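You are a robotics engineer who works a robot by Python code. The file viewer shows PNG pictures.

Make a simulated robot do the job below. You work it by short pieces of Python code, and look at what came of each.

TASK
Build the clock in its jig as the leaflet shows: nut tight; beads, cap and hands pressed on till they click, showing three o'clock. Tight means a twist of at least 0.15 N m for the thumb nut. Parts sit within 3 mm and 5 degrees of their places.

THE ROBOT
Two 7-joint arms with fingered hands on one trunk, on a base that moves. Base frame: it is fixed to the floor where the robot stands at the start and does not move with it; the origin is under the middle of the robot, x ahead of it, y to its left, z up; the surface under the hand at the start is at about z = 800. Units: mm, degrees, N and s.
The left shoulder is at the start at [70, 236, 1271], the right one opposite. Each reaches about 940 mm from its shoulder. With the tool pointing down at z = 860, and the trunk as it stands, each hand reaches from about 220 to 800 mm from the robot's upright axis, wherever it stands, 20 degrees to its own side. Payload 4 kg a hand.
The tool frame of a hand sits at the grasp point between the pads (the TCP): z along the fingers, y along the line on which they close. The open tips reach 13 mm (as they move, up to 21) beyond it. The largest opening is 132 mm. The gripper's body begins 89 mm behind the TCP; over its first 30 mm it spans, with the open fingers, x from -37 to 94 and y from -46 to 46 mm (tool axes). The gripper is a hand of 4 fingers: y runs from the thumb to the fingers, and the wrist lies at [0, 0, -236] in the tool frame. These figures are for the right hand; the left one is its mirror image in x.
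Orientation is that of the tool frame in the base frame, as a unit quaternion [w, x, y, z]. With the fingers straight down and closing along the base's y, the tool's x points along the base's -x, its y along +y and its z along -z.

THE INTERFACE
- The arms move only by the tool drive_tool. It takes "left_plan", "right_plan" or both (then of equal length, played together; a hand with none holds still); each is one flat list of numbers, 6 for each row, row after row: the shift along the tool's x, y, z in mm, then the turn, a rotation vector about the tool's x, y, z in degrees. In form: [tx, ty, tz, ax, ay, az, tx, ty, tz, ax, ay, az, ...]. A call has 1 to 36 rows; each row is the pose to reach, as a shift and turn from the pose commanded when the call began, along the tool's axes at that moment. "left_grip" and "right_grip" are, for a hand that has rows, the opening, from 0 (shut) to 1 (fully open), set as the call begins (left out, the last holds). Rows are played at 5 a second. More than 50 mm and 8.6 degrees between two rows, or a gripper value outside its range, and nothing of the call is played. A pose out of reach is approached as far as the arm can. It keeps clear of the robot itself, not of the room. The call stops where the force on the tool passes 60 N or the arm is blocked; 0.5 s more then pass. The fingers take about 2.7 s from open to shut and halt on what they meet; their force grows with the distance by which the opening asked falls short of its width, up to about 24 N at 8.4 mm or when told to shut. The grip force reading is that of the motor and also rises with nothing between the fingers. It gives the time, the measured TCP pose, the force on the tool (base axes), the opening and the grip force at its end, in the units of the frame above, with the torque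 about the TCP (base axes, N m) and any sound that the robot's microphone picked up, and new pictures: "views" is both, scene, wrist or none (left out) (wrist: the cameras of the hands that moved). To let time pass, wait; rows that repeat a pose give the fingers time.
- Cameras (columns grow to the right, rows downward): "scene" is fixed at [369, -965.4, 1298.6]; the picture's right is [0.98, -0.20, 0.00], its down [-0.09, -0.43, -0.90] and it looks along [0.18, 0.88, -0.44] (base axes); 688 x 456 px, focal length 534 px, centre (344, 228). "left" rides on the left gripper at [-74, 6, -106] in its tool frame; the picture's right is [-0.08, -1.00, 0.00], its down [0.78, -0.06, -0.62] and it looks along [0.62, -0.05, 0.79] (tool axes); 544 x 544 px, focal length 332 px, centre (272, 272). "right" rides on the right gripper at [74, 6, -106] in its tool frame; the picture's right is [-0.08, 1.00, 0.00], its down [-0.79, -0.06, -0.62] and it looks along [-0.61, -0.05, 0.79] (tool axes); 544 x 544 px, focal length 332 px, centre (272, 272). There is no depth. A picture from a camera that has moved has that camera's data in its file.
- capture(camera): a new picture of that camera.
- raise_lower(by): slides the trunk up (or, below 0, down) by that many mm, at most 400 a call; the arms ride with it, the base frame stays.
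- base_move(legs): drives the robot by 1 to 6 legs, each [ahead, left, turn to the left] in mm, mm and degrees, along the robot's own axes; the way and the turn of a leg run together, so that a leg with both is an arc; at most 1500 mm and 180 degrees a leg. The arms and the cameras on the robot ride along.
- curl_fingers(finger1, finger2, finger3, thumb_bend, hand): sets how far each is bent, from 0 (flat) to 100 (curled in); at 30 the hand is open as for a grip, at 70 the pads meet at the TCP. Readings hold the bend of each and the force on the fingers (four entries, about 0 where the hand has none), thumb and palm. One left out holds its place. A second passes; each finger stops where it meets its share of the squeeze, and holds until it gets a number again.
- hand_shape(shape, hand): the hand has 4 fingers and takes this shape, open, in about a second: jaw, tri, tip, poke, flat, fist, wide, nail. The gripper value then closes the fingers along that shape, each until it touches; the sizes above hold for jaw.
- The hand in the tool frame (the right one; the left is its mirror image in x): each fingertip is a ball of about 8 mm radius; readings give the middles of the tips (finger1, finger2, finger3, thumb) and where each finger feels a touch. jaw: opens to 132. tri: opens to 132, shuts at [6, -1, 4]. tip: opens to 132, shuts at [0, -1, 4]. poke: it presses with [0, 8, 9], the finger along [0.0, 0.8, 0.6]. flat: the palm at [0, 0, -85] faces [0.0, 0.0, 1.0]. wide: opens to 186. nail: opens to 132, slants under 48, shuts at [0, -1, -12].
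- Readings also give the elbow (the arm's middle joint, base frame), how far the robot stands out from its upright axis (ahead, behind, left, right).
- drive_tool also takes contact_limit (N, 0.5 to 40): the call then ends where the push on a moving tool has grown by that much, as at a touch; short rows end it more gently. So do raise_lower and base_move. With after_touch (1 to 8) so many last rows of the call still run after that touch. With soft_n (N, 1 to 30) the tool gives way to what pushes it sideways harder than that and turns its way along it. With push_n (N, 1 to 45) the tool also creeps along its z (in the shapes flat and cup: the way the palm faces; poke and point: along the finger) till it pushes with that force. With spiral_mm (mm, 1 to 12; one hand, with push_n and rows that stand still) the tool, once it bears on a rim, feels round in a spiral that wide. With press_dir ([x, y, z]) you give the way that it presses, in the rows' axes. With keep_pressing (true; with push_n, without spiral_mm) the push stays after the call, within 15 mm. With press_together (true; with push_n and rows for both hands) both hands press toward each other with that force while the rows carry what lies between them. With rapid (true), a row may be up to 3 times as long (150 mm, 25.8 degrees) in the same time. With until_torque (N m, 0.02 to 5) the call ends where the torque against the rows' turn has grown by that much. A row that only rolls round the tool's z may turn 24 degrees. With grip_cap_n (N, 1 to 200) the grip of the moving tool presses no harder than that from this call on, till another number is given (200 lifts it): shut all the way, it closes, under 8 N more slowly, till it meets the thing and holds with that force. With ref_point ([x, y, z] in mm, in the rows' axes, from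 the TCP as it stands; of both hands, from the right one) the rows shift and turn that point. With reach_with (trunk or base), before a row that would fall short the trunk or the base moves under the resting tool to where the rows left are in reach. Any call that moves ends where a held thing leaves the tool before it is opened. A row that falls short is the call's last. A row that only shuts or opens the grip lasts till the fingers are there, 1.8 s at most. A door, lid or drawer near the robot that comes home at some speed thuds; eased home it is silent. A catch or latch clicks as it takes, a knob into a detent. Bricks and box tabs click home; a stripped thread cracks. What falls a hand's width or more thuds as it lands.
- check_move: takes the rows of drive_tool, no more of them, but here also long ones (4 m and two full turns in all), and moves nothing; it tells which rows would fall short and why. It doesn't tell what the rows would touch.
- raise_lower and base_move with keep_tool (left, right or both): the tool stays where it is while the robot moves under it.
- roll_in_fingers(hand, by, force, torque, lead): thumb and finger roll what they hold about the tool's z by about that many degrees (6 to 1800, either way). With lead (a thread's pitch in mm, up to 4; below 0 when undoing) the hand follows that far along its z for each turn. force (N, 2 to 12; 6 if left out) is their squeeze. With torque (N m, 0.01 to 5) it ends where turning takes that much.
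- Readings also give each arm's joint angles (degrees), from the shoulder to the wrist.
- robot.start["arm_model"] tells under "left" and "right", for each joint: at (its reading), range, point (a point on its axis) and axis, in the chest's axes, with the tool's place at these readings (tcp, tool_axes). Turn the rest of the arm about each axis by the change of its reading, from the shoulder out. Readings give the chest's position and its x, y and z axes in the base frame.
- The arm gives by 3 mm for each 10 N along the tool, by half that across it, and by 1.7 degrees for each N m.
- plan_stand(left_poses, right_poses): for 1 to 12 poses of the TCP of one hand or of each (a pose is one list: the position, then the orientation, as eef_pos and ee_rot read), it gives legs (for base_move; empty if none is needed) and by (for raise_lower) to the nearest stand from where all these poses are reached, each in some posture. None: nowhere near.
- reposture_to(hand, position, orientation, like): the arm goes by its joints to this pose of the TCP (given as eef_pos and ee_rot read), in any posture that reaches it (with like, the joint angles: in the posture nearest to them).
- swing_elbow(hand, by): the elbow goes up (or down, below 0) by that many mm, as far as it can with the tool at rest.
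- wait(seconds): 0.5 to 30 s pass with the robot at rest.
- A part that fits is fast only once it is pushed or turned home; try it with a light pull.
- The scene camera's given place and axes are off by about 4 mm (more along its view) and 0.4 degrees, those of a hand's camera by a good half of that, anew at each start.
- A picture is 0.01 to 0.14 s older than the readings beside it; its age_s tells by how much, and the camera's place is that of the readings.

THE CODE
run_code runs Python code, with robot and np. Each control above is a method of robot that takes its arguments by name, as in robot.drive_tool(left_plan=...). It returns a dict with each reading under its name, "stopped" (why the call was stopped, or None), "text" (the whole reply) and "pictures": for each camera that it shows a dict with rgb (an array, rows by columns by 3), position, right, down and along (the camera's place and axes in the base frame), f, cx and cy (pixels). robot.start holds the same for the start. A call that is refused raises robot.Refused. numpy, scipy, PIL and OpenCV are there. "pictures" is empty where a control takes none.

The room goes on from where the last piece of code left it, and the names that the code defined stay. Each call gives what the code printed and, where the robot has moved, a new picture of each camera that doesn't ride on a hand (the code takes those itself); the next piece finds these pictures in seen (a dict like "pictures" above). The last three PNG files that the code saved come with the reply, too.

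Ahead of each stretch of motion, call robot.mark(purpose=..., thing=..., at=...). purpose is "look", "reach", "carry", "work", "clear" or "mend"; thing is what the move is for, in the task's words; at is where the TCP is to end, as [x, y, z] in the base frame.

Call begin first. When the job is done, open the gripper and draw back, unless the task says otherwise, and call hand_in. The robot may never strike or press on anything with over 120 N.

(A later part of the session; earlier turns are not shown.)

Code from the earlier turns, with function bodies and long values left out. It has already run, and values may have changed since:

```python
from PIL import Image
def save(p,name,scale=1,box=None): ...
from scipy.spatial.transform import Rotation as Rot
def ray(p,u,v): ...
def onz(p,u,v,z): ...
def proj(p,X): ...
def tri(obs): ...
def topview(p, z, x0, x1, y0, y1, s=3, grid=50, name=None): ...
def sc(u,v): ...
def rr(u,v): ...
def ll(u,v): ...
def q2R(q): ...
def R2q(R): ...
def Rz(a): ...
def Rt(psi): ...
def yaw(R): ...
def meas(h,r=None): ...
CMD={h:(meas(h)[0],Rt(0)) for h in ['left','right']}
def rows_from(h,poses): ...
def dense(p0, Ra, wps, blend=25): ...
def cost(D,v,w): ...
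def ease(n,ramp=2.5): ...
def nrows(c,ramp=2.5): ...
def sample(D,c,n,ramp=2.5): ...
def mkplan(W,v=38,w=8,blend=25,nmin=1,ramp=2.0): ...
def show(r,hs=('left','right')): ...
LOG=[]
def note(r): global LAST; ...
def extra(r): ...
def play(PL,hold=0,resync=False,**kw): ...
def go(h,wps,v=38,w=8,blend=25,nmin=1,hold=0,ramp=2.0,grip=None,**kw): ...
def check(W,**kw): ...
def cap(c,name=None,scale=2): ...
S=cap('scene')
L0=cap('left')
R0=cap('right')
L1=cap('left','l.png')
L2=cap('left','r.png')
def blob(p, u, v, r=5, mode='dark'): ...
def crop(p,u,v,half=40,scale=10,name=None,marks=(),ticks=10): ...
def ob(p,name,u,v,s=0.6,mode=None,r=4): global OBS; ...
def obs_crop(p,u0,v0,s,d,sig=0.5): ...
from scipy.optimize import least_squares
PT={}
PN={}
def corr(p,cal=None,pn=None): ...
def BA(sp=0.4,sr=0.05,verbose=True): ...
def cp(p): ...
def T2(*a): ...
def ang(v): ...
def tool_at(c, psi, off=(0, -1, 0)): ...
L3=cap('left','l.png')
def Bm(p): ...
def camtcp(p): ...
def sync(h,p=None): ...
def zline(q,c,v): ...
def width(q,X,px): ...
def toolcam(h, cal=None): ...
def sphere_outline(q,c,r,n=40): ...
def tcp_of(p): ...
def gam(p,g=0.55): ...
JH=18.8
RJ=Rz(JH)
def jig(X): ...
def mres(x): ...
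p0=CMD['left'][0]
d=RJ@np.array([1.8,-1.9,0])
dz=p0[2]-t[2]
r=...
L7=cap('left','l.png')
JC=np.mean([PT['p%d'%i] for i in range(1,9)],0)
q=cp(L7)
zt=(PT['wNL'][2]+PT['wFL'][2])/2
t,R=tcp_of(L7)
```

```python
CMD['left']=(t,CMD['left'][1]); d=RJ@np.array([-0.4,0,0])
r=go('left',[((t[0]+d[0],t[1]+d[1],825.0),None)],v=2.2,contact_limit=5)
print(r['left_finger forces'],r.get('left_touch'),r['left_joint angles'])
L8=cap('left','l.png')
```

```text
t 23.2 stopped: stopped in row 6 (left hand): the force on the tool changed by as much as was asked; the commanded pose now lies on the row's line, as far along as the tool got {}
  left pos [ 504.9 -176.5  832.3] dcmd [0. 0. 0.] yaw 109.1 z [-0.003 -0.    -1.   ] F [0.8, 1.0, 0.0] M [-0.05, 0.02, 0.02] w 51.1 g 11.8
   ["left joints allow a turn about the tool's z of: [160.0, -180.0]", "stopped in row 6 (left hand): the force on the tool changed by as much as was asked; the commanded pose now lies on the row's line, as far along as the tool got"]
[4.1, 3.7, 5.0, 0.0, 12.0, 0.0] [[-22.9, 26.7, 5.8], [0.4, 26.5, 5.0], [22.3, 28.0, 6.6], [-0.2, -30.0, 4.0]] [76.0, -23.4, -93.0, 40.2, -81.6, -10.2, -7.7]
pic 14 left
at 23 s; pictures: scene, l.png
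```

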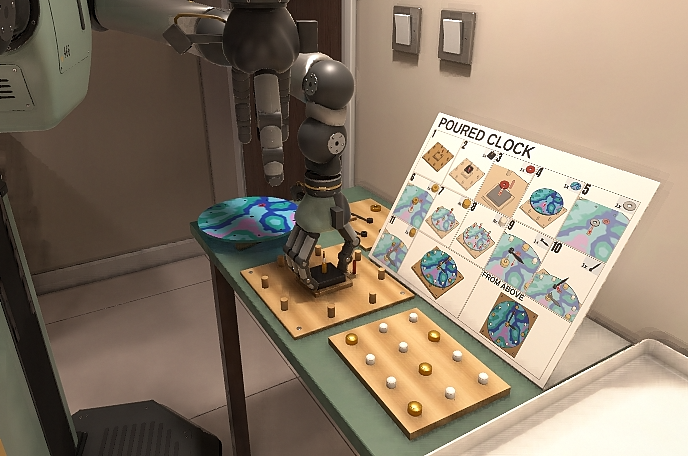

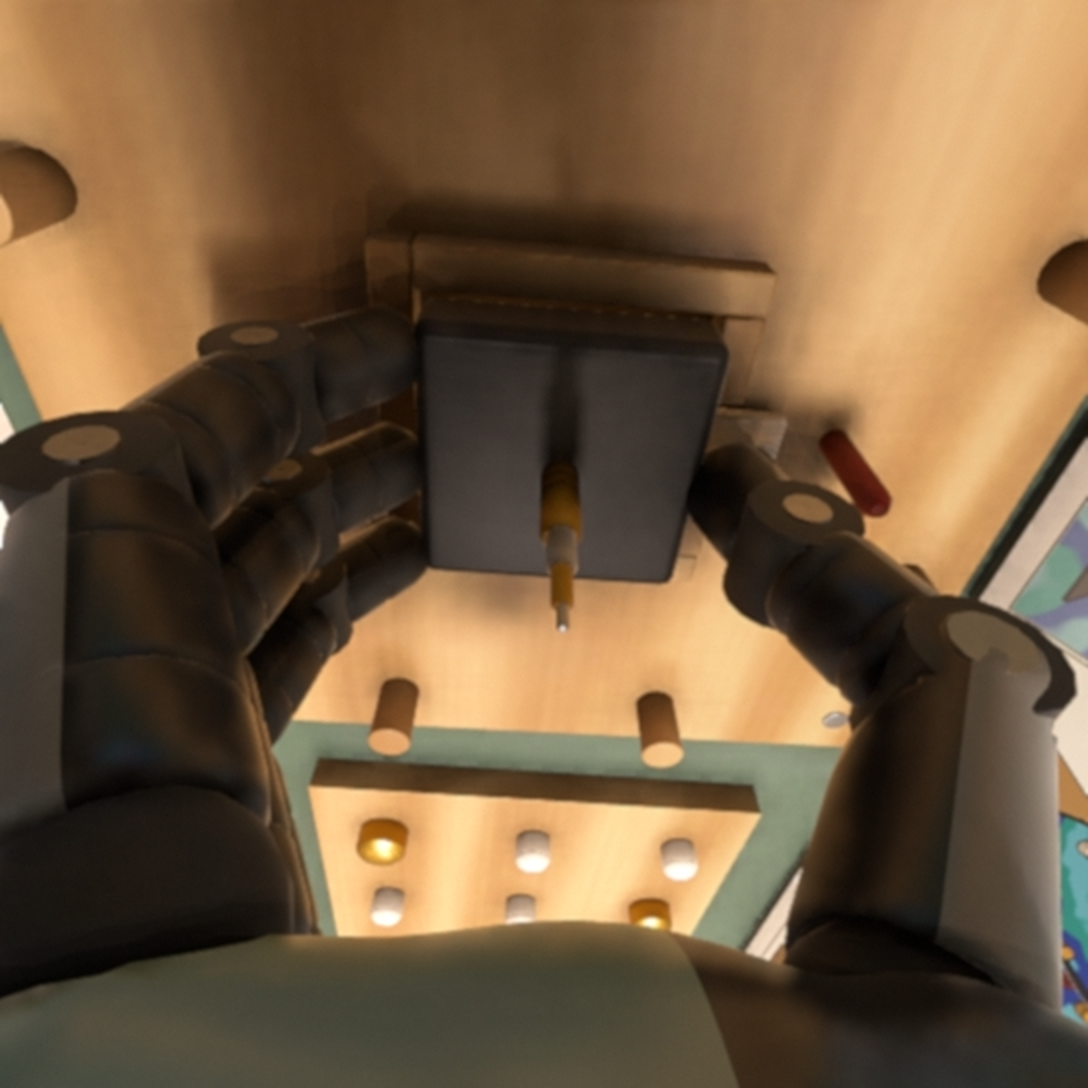

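```python
crop(gam(L8,0.45),285,200,115,5,'l.png');
R1=cap('right'); S3=cap('scene')
Image.fromarray(np.hstack([crop(gam(R1,0.7),440,170,45,7),crop(gam(S3,0.7),325,272,35,9)])).save('r.png')
```

```text
pic 15 right
pic 16 scene
at 23 s; pictures: l.png, r.png
```

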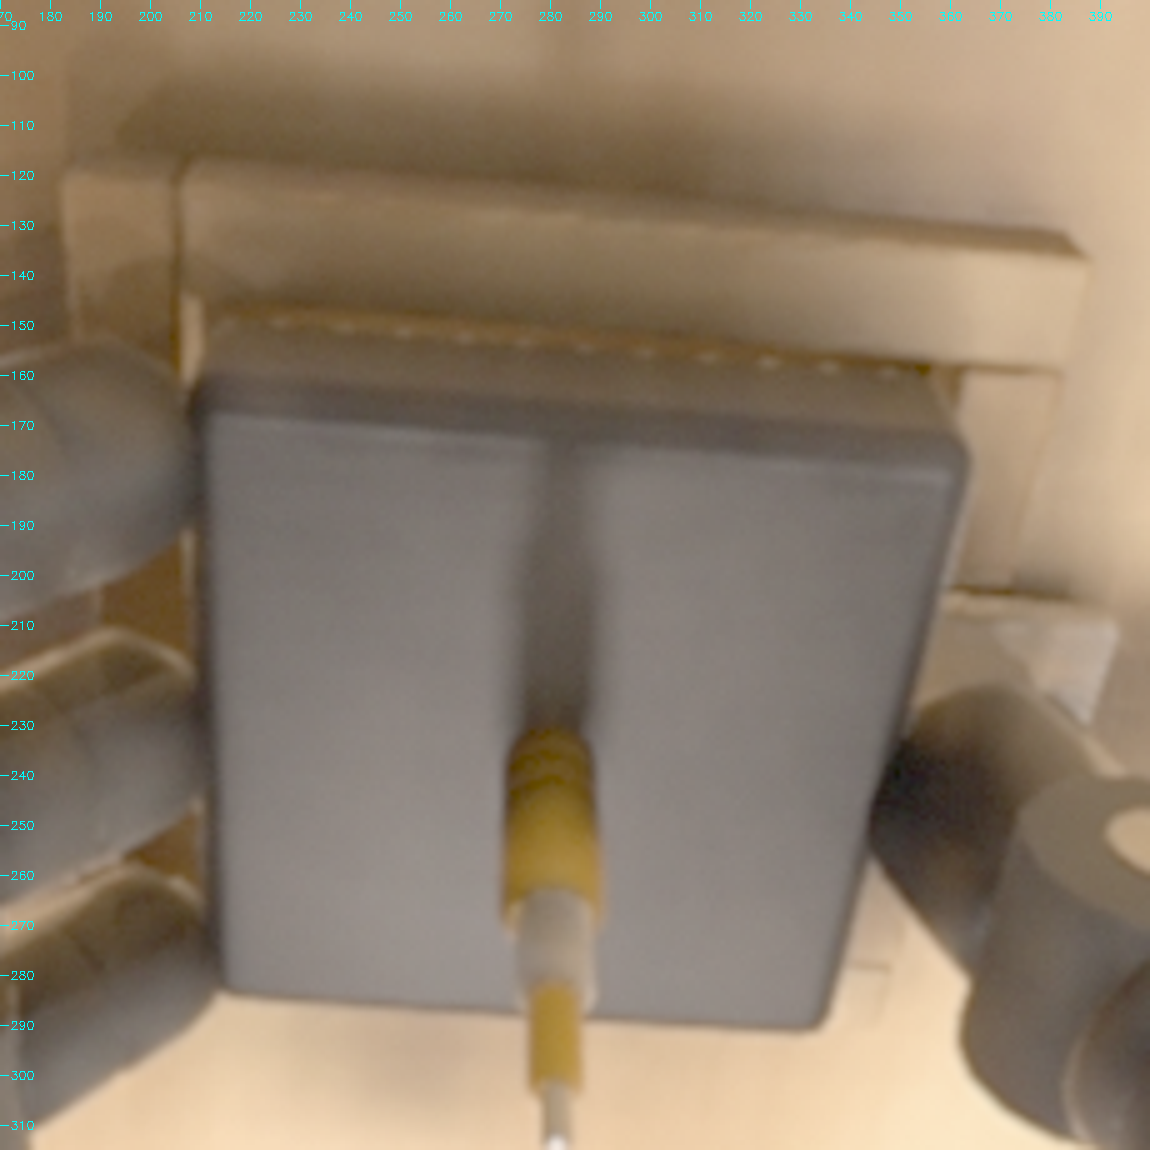

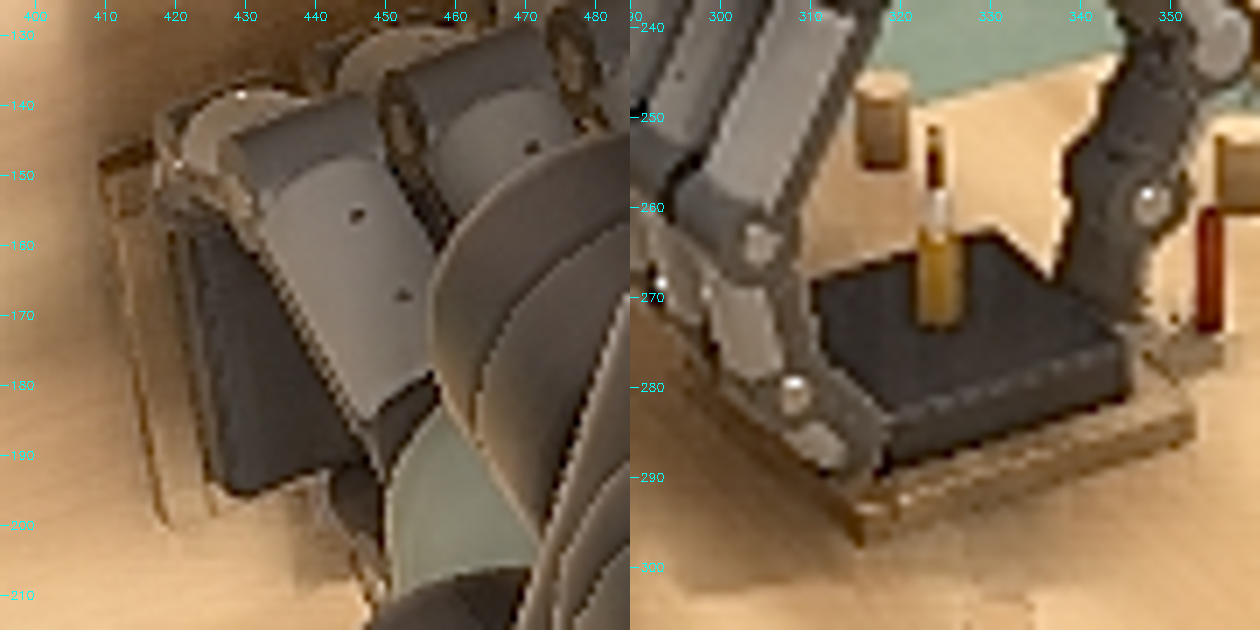

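```python
p0=CMD['left'][0]; d=RJ@np.array([0.4,0.8,0])
PL={'left':[(p0+d*0.6+[0,0,0.5],Rt(JH+89.9)),(p0+d+[0,0,0.3],Rt(JH+89.7))]+[(p0+d-[0,0,z],Rt(JH+89.7)) for z in (1,3,5,6.5,8)]}
r=play(PL,contact_limit=5)
print(r['left_finger forces'],r.get('left_touch'),r['left_joint angles'])
L8=cap('left','l.png')
```

```text
t 24.8 stopped: stopped in row 5 (left hand): the force on the tool changed by as much as was asked; the commanded pose now lies on the row's line, as far along as the tool got {}
  left pos [ 504.9 -176.3  832.2] dcmd [0. 0. 0.] yaw 108.8 z [-0.004  0.001 -1.   ] F [-0.6, -0.5, 0.7] M [-0.07, 0.05, 0.07] w 51.1 g 11.8
   ["left joints allow a turn about the tool's z of: [170.0, -180.0]", "stopped in row 5 (left hand): the force on the tool changed by as much as was asked; the commanded pose now lies on the row's line, as far along as the tool got"]
[4.4, 4.0, 4.9, 0.0, 11.1, 0.0] [[-23.1, 27.2, 5.6], [0.1, 26.9, 4.9], [23.1, 28.2, 7.1], [-0.9, -29.0, 4.3]] [76.1, -23.4, -93.1, 39.9, -81.6, -9.9, -8.3]
pic 17 left
at 25 s; pictures: scene, l.png
```

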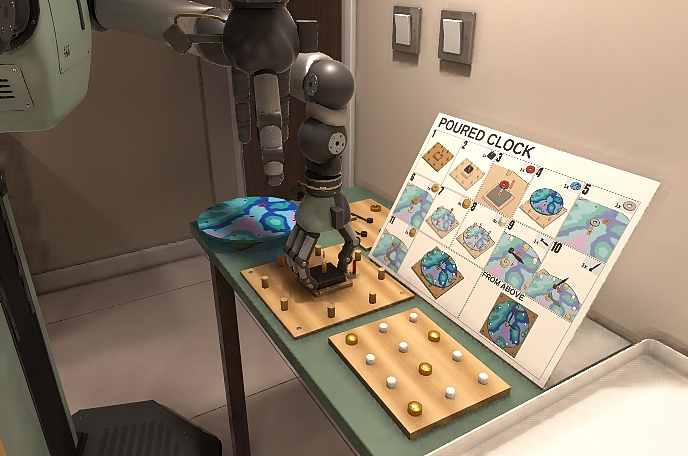

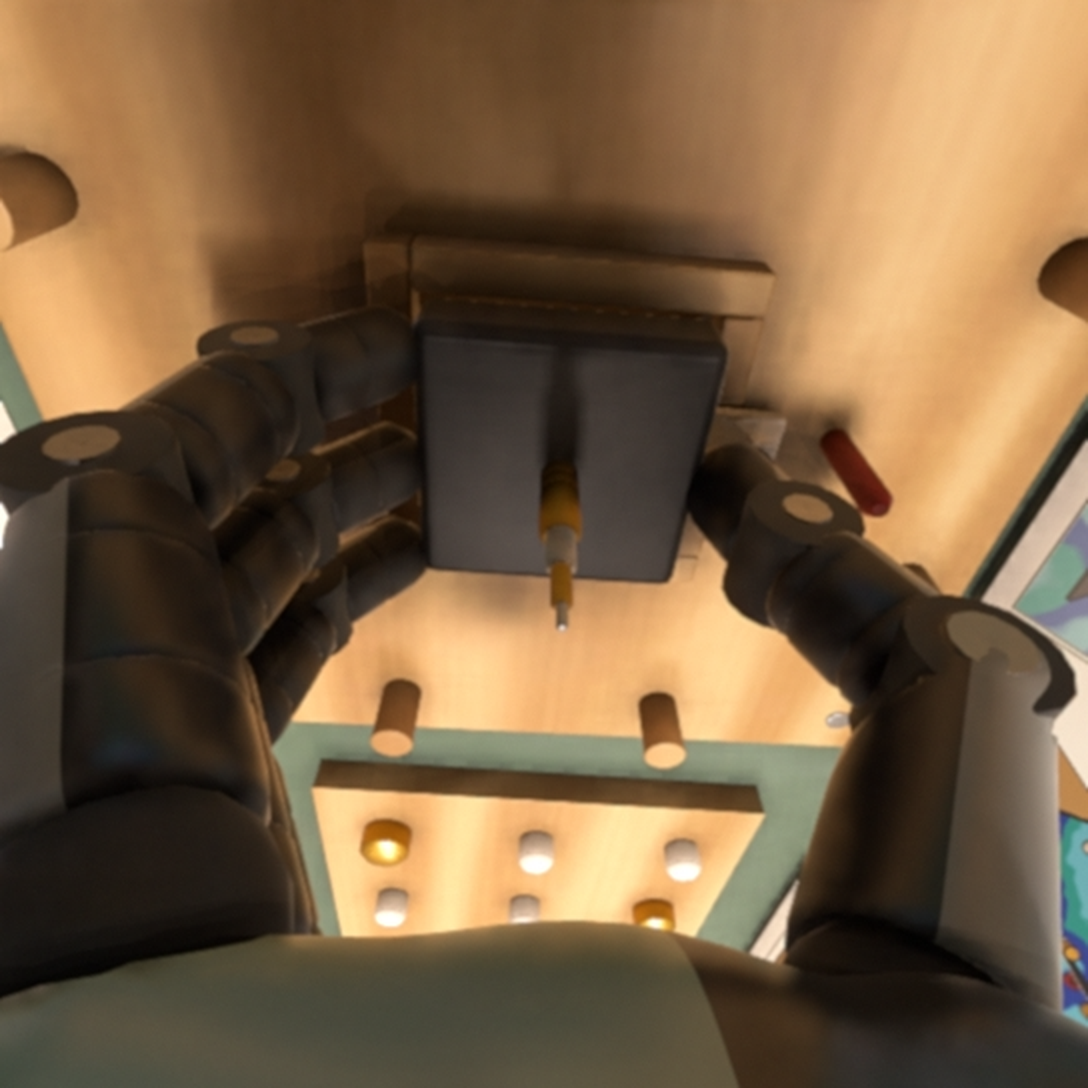

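```python
def stretch(im,lo=1,hi=99):
    a,b=np.percentile(im,lo),np.percentile(im,hi); return np.clip((im.astype(float)-a)/(b-a)*255,0,255).astype(np.uint8)
def crops(p,L,half=30,scale=10,name='l.png',marks=(),g=0.6,cols=2):
    ims=[]
    for u,v in L:
        q=dict(p); sub=p['rgb'][max(0,int(v-half)):int(v+half),max(0,int(u-half)):int(u+half)]
        a,b=np.percentile(sub,0.5),np.percentile(sub,99.5)
        q['rgb']=(np.clip((p['rgb'].astype(float)-a)/(b-a),0,1)**g*255).astype(np.uint8)
        ims.append(crop(q,u,v,half,scale,None,marks))
    while len(ims)%cols: ims.append(ims[0]*0)
    Image.fromarray(np.vstack([np.hstack(ims[i:i+cols]) for i in range(0,len(ims),cols)])).save(name)
crops(L8,[(210,155),(360,170),(210,265),(340,275)],30,10)
r=note(robot.wait(seconds=1.0)); print([ (k,r[k]) for k in r if k.startswith('left') and any(s in k for s in ('force','moment','touch'))])
```

```text
[('left_ft_force', [-2.0, -0.8, -0.2]), ('left_mean force', [-1.23, -1.0, 0.2]), ('left_moment', [-0.04, 0.06, 0.02]), ('left_grasp_force', 12.2), ('left_finger forces', [4.2, 3.8, 5.0, 0.0, 11.4, 0.1]), ('left_touch', [[-22.7, 26.4, 5.9], [0.3, 27.3, 4.9], [22.8, 27.5, 7.0], [0.2, -28.5, 4.0]])]
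at 26 s; pictures: scene, l.png
```

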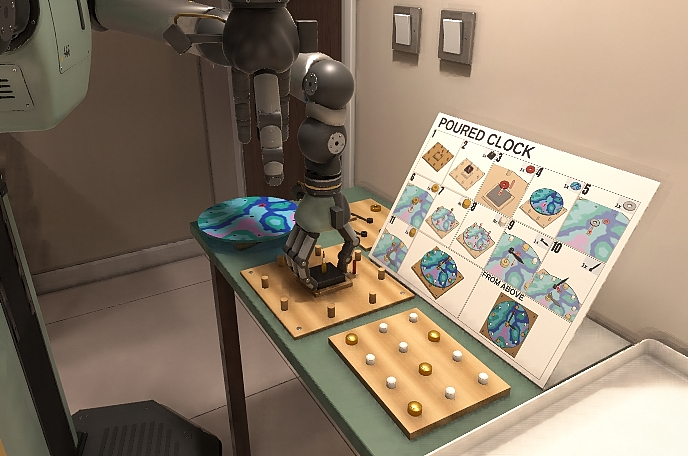

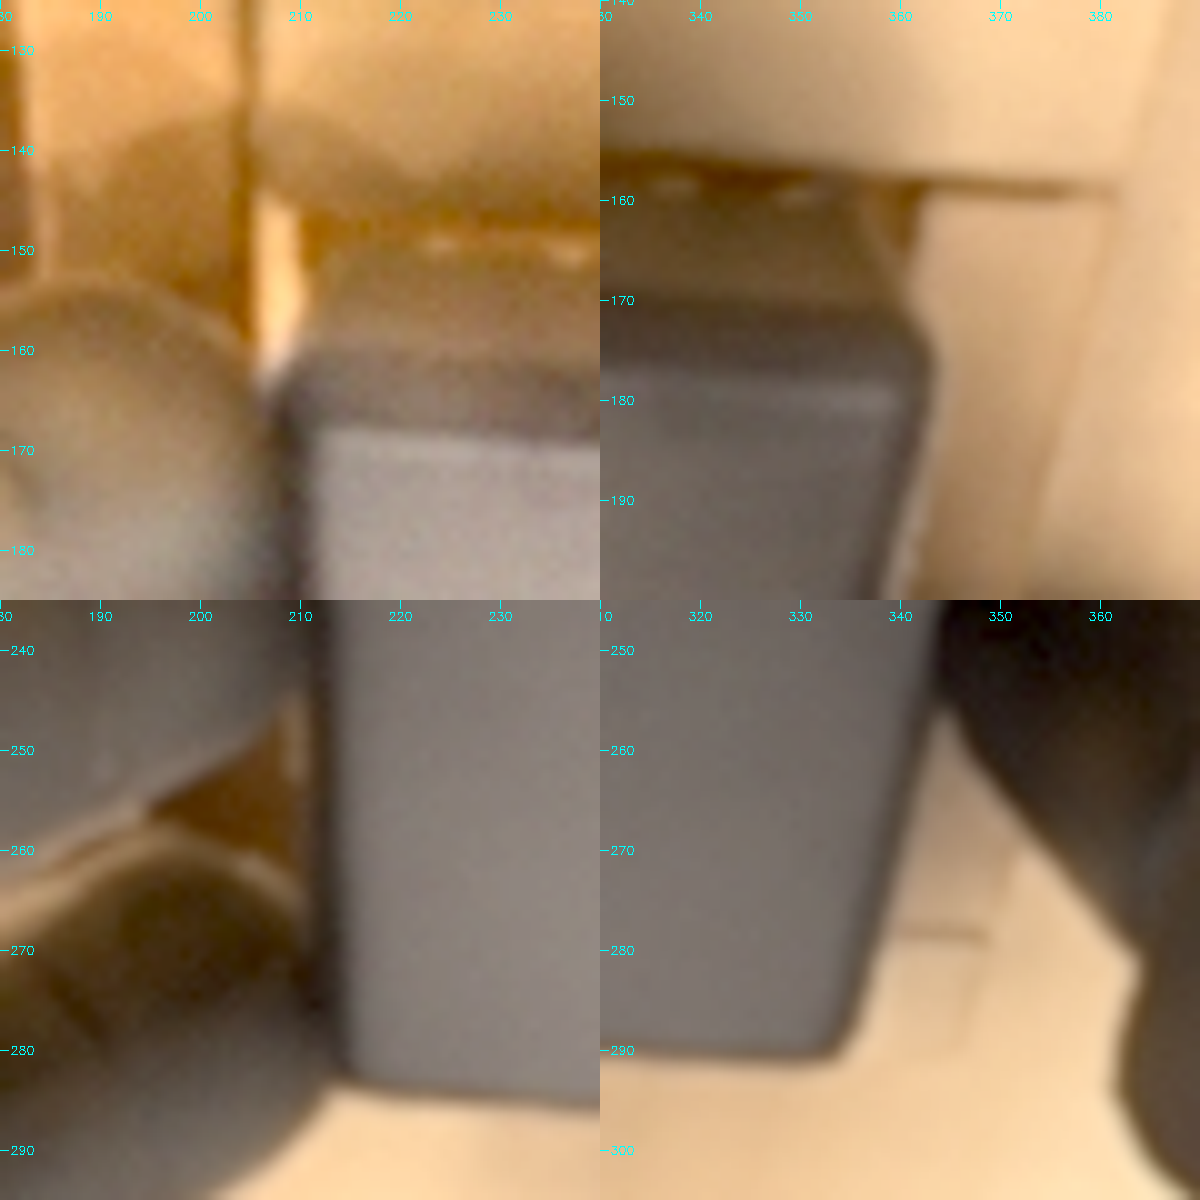

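```python
robot.mark(purpose='clear',thing='clock movement',at=[504,-176,885])
p0=CMD['left'][0]
r=go('left',[(p0+[0,0,0.3],None)],nmin=2,hold=1,grip=61/132)
L9=cap('left','l.png')
AM=robot.start['arm_model']
def fk(h,q):
    m=AM[h]; p=np.array(m['tcp'],float); R=np.array(m['tool_axes'],float).T; el=np.array(m['point'][3],float)
    for j in range(6,-1,-1):
        a=np.array(m['axis'][j],float);a/=np.linalg.norm(a); Q=Rot.from_rotvec(a*np.radians(q[j]-m['at'][j])).as_matrix(); o=np.array(m['point'][j])
        p=o+Q@(p-o); R=Q@R
        if j<3: el=o+Q@(el-o)
    return p,R,el
print(fk('left',r['left_joint angles'])[0]+r['chest position'], r['left_eef_pos'])
```

```text
t 27.3 stopped: None {}
  left pos [ 504.3 -175.   830.9] dcmd [-0.6  1.3 -1.6] yaw 108.6 z [-0.003  0.002 -1.   ] F [0.7, -0.1, -0.1] M [0.0, 0.01, 0.02] w 61.1 g 0.1
   ["left joints allow a turn about the tool's z of: [170.0, -180.0]"]
pic 18 left
[ 503.09414997 -175.62674019  834.87241444] [504.3, -175.0, 830.9]
at 27 s; pictures: scene, l.png
```

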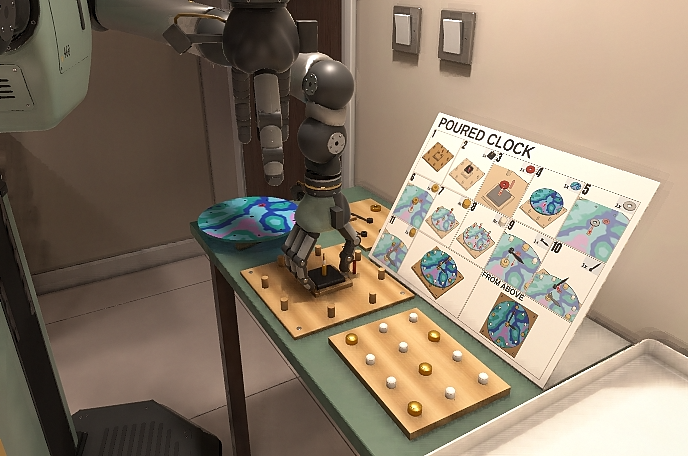

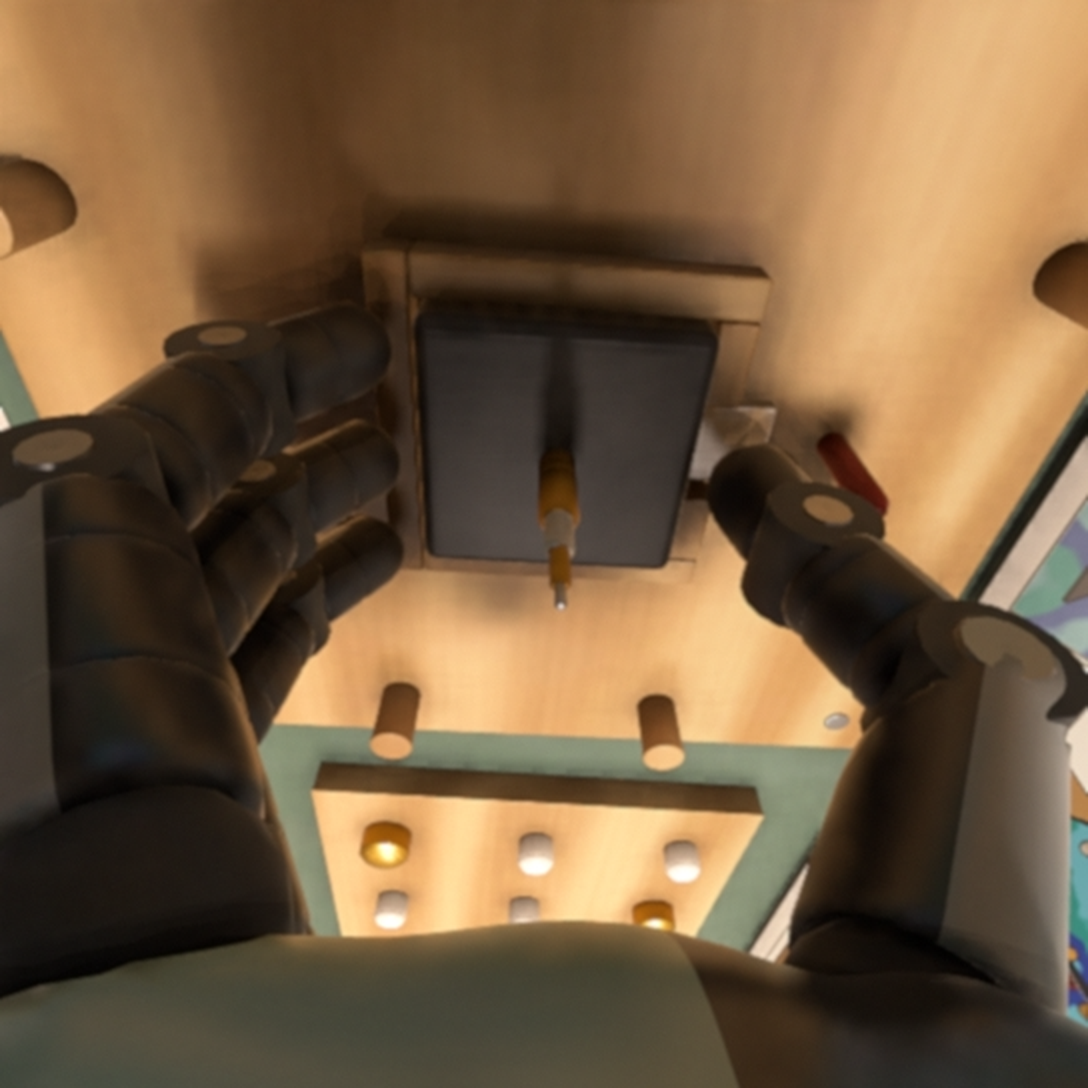

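```python
from scipy.optimize import minimize
def ik_margin(h,p,R,chest=(4,0,1270),head=0,q0=None):
    Q=Rz(head); pt=Q.T@(np.array(p,float)-chest); Rr=Q.T@R
    rg=np.array(AM[h]['range'])
    q0=np.array(q0 if q0 is not None else ([100,15,-115,85,-65,10,0] if h=='left' else [100,15,115,85,-65,-10,0]),float)
    def res(q):
        a,B,_=fk(h,q); m=np.minimum(q-rg[:,0],rg[:,1]-q)[:6]; m[3]-=25
        return np.r_[(a-pt)*1.0,Rot.from_matrix(B@Rr.T).as_rotvec(degrees=True)*3,3*np.exp(-m/15)]
    s=least_squares(res,q0,max_nfev=60)
    m=np.minimum(s.x-rg[:,0],rg[:,1]-s.x)[:6]; m[3]-=25
    return s.x.round(0),round(m.min()),round(np.linalg.norm(s.fun[:6]),1)
KEY={'left':[((700,42,800),109),((674,111,815),109),((504,-176,835),109),((504,-176,885),109),((312,149,836),136),((507,-66,830),88),((615,-13,815),109)],
     'right':[((472,-5,836),136),((472,-5,890),136),((500,-286,830),88),((665,-455,822),19),((555,-501,822),19),((591,-146,840),19),((475,-88,840),19),((417,-205,840),19)]}
for ch,hd in [((4,0,1270),0),((34,-110,1270),0),((64,-100,1270),0),((64,-130,1270),0),((64,-130,1270),12),((64,-130,1330),12)]:
    print(ch,hd)
    for h in KEY: print('  ',h,[ik_margin(h,p,Rt(ps),np.array(ch),hd)[1:] for p,ps in KEY[h]])
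print(ik_margin('right',(591,-146,840),Rt(19),np.array((64,-130,1270))))
```

```text
(4, 0, 1270) 0
   left [(-12, np.float64(5.9)), (13, np.float64(0.2)), (-2, np.float64(0.6)), (-1, np.float64(0.4)), (-14, np.float64(1.2)), (17, np.float64(0.0)), (14, np.float64(0.1))]
   right [(-24, np.float64(5.9)), (-25, np.float64(7.1)), (1, np.float64(0.2)), (5, np.float64(0.7)), (24, np.float64(0.0)), (-30, np.float64(24.0)), (-3, np.float64(0.3)), (-10, np.float64(1.2))]
(34, -110, 1270) 0
   left [(16, np.float64(0.1)), (23, np.float64(0.0)), (18, np.float64(0.0)), (19, np.float64(0.0)), (-21, np.float64(2.8)), (22, np.float64(0.0)), (23, np.float64(0.0))]
   right [(-31, np.float64(14.2)), (-31, np.float64(46.2)), (-11, np.float64(1.1)), (14, np.float64(0.0)), (12, np.float64(0.0)), (3, np.float64(0.1)), (-2, np.float64(0.2)), (-5, np.float64(0.4))]
(64, -100, 1270) 0
   left [(23, np.float64(0.0)), (23, np.float64(0.0)), (17, np.float64(0.0)), (18, np.float64(0.0)), (-25, np.float64(4.7)), (17, np.float64(0.0)), (24, np.float64(0.0))]
   right [(-32, np.float64(19.2)), (-33, np.float64(60.8)), (-11, np.float64(1.2)), (12, np.float64(0.0)), (12, np.float64(0.0)), (1, np.float64(0.2)), (-3, np.float64(0.3)), (-8, np.float64(0.5))]
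(64, -130, 1270) 0
   left [(23, np.float64(0.0)), (23, np.float64(0.0)), (22, np.float64(0.0)), (22, np.float64(0.0)), (-24, np.float64(4.4)), (14, np.float64(0.0)), (24, np.float64(0.0))]
   right [(-30, np.float64(40.0)), (-31, np.float64(49.6)), (-14, np.float64(1.8)), (9, np.float64(0.1)), (9, np.float64(0.1)), (2, np.float64(0.1)), (-2, np.float64(0.2)), (-6, np.float64(0.4))]
(64, -130, 1270) 12
   left [(7, np.float64(0.6)), (23, np.float64(0.0)), (9, np.float64(0.1)), (9, np.float64(0.1)), (-18, np.float64(1.9)), (23, np.float64(0.0)), (23, np.float64(0.0))]
   right [(-29, np.float64(12.8)), (-36, np.float64(57.4)), (-6, np.float64(0.8)), (18, np.float64(0.0)), (13, np.float64(0.0)), (-35, np.float64(54.7)), (-4, np.float64(0.3)), (-13, np.float64(0.9))]
(64, -130, 1330) 12
   left [(-6, np.float64(3.1)), (13, np.float64(0.2)), (8, np.float64(0.1)), (9, np.float64(0.1)), (-9, np.float64(0.6)), (23, np.float64(0.0)), (21, np.float64(0.0))]
   right [(-27, np.float64(9.3)), (-29, np.float64(12.4)), (-6, np.float64(0.6)), (18, np.float64(0.0)), (19, np.float64(0.0)), (-33, np.float64(44.5)), (5, np.float64(0.1)), (-7, np.float64(0.4))]
(array([  23.,   -8.,  -28.,   89.,   11., -113.,  -90.]), 2, np.float64(0.1))
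at 27 s; pictures: none, as the robot has not moved
```

```python
import time
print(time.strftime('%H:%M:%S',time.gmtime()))
def rodr(a,t):
    K=np.array([[0,-a[2],a[1]],[a[2],0,-a[0]],[-a[1],a[0],0]]); return np.eye(3)+np.sin(t)*K+(1-np.cos(t))*K@K
AX={h:[np.array(a)/np.linalg.norm(a) for a in AM[h]['axis']] for h in AM}
def fk(h,q):
    m=AM[h]; p=np.array(m['tcp'],float); R=np.array(m['tool_axes'],float).T; el=np.array(m['point'][3],float)
    for j in range(6,-1,-1):
        Q=rodr(AX[h][j],np.radians(q[j]-m['at'][j])); o=np.array(m['point'][j])
        p=o+Q@(p-o); R=Q@R
        if j<3: el=o+Q@(el-o)
    return p,R,el
def ik_margin(h,p,chest,head=0):
    Q=Rz(head); pt=Q.T@(np.array(p,float)-chest); rg=np.array(AM[h]['range'])[:6]
    sg=1 if h=='left' else -1
    seeds=[[100,15,-115*sg,85,-65,10*sg],[-12,125,-21*sg,123,-74,-32*sg],[40,40,-40*sg,90,-20,-80*sg]]
    def mg(q):
        m=np.minimum(q-rg[:,0],rg[:,1]-q); m[3]=min(m[3],q[3]-27); return m
    def res(q):
        a,B,_=fk(h,list(q)+[0]); return np.r_[(a-pt),B[:2,2]*200,(B[2,2]+1)*50,3*np.exp(-mg(q)/15)]
    best=None
    for s0 in seeds:
        s=least_squares(res,s0,max_nfev=30)
        if best is None or s.cost<best.cost: best=s
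    return best.x.round(0),int(round(mg(best.x).min())),int(round(np.linalg.norm(best.fun[:6])))
for ch,hd in [((4,0,1270),0),((4,-70,1270),0),((24,-100,1270),0),((24,-100,1350),0),((4,-120,1270),0),((44,-100,1350),0)]:
    print(ch,hd)
    for h in KEY: print('  ',h,[ik_margin(h,p,np.array(ch),hd)[1:] for p,ps in KEY[h]])
print([ik_margin('right',p,np.array((24,-100,1270)))[0] for p,ps in KEY['right']])
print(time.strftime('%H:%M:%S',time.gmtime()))
```

```text
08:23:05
(4, 0, 1270) 0
   left [(3, 1), (16, 0), (-2, 0), (-1, 0), (10, 0), (17, 0), (14, 0)]
   right [(-1, 0), (25, 0), (-1, 0), (4, 1), (-4, 0), (23, 0), (24, 0), (22, 0)]
(4, -70, 1270) 0
   left [(14, 0), (16, 0), (11, 0), (12, 0), (8, 0), (24, 0), (23, 0)]
   right [(2, 0), (18, 0), (23, 0), (15, 0), (-3, 0), (21, 0), (-1, 0), (23, 0)]
(24, -100, 1270) 0
   left [(18, 0), (23, 0), (16, 0), (17, 0), (4, 0), (24, 0), (23, 0)]
   right [(2, 0), (15, 0), (23, 0), (-13, 1), (-2, 0), (19, 1), (-2, 0), (21, 0)]
(24, -100, 1350) 0
   left [(8, 0), (24, 0), (15, 0), (16, 0), (16, 0), (25, 0), (25, 0)]
   right [(9, 0), (5, 0), (-8, 1), (14, 0), (-13, 1), (15, 0), (11, 0), (8, 0)]
(4, -120, 1270) 0
   left [(18, 0), (15, 0), (19, 0), (19, 0), (8, 0), (24, 0), (23, 0)]
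   right [(4, 1), (12, 0), (23, 0), (-15, 2), (-4, 0), (14, 0), (0, 0), (24, 0)]
(44, -100, 1350) 0
   left [(18, 0), (24, 0), (16, 0), (17, 0), (13, 0), (25, 0), (25, 0)]
   right [(9, 0), (5, 0), (-9, 1), (18, 0), (-12, 1), (14, 0), (10, 0), (8, 0)]
[array([  20.,  -12.,  -44.,   90.,   14., -113.]), array([ 101.,   -8., -117.,   89.,  -62.,   12.]), array([  95.,   34., -122.,  105.,  -61.,   -3.]), array([-79., 157.,  23.,  64., -32.,  33.]), array([-68., 143.,  18.,  90., -31.,  18.]), array([  92.,    8., -117.,   74.,  -65.,    9.]), array([  14.,   -7.,  -34.,  101.,    6., -117.]), array([  95.,   25., -120.,  118.,  -63.,   -9.])]
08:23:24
at 27 s; pictures: none, as the robot has not moved
```

```python
print('basket',onz(cp(L1),583/2,762/2,0).round(0),'leg',onz(cp(L1),410/2,760/2,0).round(0),'legs R0',onz(cp(R0),397/2,140/2,0).round(0),onz(cp(R0),462/2,182/2,0).round(0))
print('base corners',onz(cp(L0),405/2,410/2,150).round(0),onz(cp(L0),737/2,333/2,150).round(0),onz(cp(S),150,402,200).round(0),onz(cp(S),220,442,200).round(0))
# wall: line where it meets the table edge / leaflet base
for nm,(p,u,v) in dict(e1=(L2,1020/2,10/2),e2=(L2,810/2,702/2),e3=(L3,1080/2,100/2),lb1=(L2,497/2,718/2),lb2=(L2,808/2,704/2)).items(): print(nm,jig(onz(cp(p),u,v,799.5)))
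print('leaflet top-left',T2((S,439.5,112.5),(L2,621/2,920/2)))
for n in ['red','nut','wash','mh','hh','tD','tC']: print(n,PT[n].round(1),jig(PT[n]))
print('leaflet corners',[jig(T2((S,a,b),(R0,c/2,d/2))[0]) for a,b,c,d in [(543.5,388,453,619)]])
crop(gam(L2,0.7),430,270,110,5,'l.png');
```

```text
basket [ -218. -1368.     0.] leg [ -657. -1107.     0.] legs R0 [ 467. -624.    0.] [ 533. -530.    0.]
base corners [-83. 268. 150.] [  97. -277.  150.] [ 72. 260. 200.] [266.  75. 200.]
e1 [313.42 374.24 799.5 ]
e2 [313.75  44.8  799.5 ]
e3 [312.39 372.77 799.5 ]
lb1 [121.59  40.14 799.5 ]
lb2 [312.9   42.91 799.5 ]
leaflet top-left (array([ 699.1,  -29.5, 1001.1]), [78.4, 78.4])
red [700.4  43.3 808.5] [256.39 143.7  808.5 ]
nut [673.8 111.7 813.4] [253.24 217.01 813.42]
wash [662.5  -1.8 805.8] [205.92 113.25 805.83]
mh [644.4  49.  813.2] [205.24 167.17 813.21]
hh [615.8 -12.3 813.7] [158.3  118.33 813.7 ]
tD [748.7 -18.5 805.9] [282.16  69.6  805.91]
tC [678.6 180.3 804.5] [279.92 280.44 804.53]
leaflet corners [array([ 124.72, -375.16,  804.4 ])]
at 27 s; pictures: l.png
```

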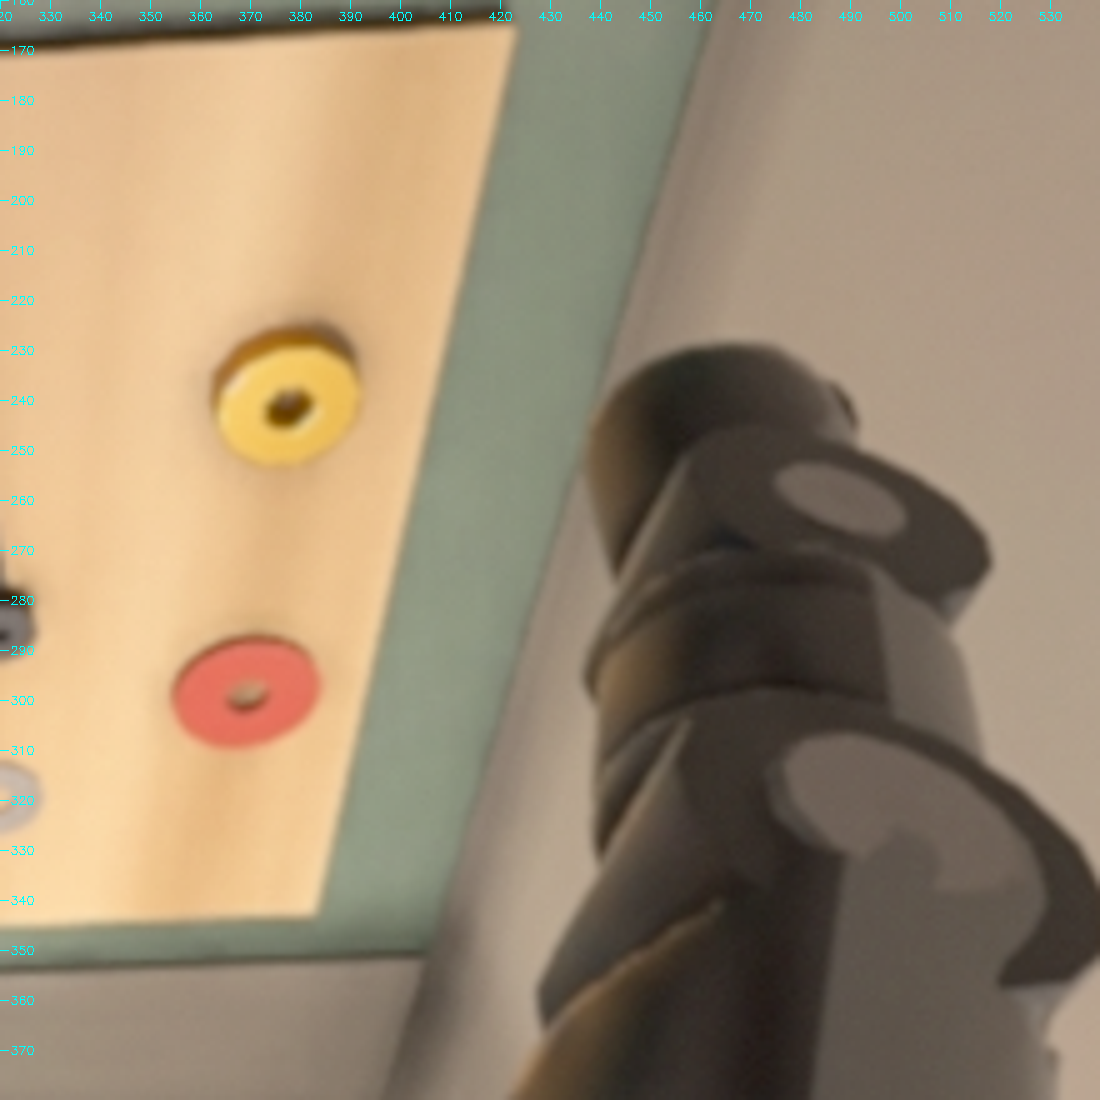

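```python
p0=CMD['left'][0]
robot.mark(purpose='reach',thing='red washer',at=[700,43,810])
W={'left':[(p0+[0,0,62],108.8),((545,-70,935),140),((625,25,935),185)]}
check(W,blend=40)
r=play(mkplan(W,blend=40)); print(r['left_joint angles'],r['left_elbow'])
L10=cap('left','l.png')
r=note(robot.hand_shape(shape='nail',hand='left')); print(r['left_fingertips'],r['left_grip_width'])
r=note(robot.base_move(legs=[[20,-100,0]],keep_tool='left')); print(r['text'])
L11=cap('left','r.png')
```

```text
14 rows: every row is in reach
left fingertips at the last pose, as now bent (base frame): [[605.0, -15.0, 929.0], [628.0, -13.0, 929.0], [651.0, -12.0, 929.0], [621.0, 65.0, 930.0]]
t 30.6 stopped: None {}
  left pos [624.3  25.1 933.7] dcmd [-0.7  0.1 -1.3] yaw -175.0 z [-0.004 -0.002 -1.   ] F [0.3, 0.1, -0.4] M [-0.03, 0.01, -0.07] w 61.1 g 0.0
   ["left joints allow a turn about the tool's z of: [260.0, -110.0]"]
[98.6, 2.0, -113.2, 60.6, -73.9, 18.8, 64.4] [415.2, 220.5, 1310.7]
pic 19 left
[[-23.4, 97.1, -6.5], [0.6, 72.1, 4.6], [23.9, 96.1, -7.1], [-0.8, -70.7, 4.8]] 128.5
t: 34.0
left_eef_pos: [624.8, 24.0, 934.7]
left_ee_rot: [0.001, 0.999, 0.043, -0.002]
left_ft_force: [-0.1, -0.5, -0.1]
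left_moment: [-0.01, -0.03, -0.01]
left_grip_width: 131.7
left_grasp_force: 0.1
left_shape: nail
left_bend: [0.0, 30.0, 2.0, 30.0]
left_finger forces: [0.1, 0.1, 0.0, 0.0, 0.0, 0.0]
left_fingertips: [[-23.4, 103.1, -11.4], [-0.7, 73.5, 4.9], [23.0, 101.2, -9.6], [-0.5, -74.7, 4.3]]
left_joint angles: [101.3, 18.9, -113.7, 78.3, -72.4, 14.6, 64.3]
left_elbow: [423.8, 218.5, 1321.3]
right_eef_pos: [428.6, -485.8, 1117.7]
right_ee_rot: [0.0, 0.0, 1.0, 0.002]
right_ft_force: [0.8, 0.2, 0.3]
right_moment: [-0.01, 0.04, -0.03]
right_grip_width: 131.8
right_grasp_force: 0.0
right_shape: jaw
right_bend: [30.0, 30.0, 30.0, 30.0]
right_finger forces: [0.0, 0.0, 0.1, 0.1, 0.0, 0.1]
right_fingertips: [[22.3, 73.5, 4.6], [-0.2, 74.0, 5.0], [-23.4, 74.1, 4.3], [-0.2, -75.0, 3.9]]
right_joint angles: [-11.7, 125.8, 21.3, 122.9, -74.2, 32.3, 48.1]
right_elbow: [160.6, -609.4, 1470.8]
trunk travel left (down, up): [-748.0, 192.0]
robot x, y, heading: [20.0, -102.4, 0.2]
stands out: [659.0, 288.0, 400.0, 598.0]
chest position: [25.1, -102.3, 1267.7]
chest axes: [[1.0, 0.0001, -0.0036], [-0.0001, 1.0, 0.002], [0.0036, -0.002, 1.0]]
pic 20 left
at 34 s; pictures: scene, l.png, r.png
```

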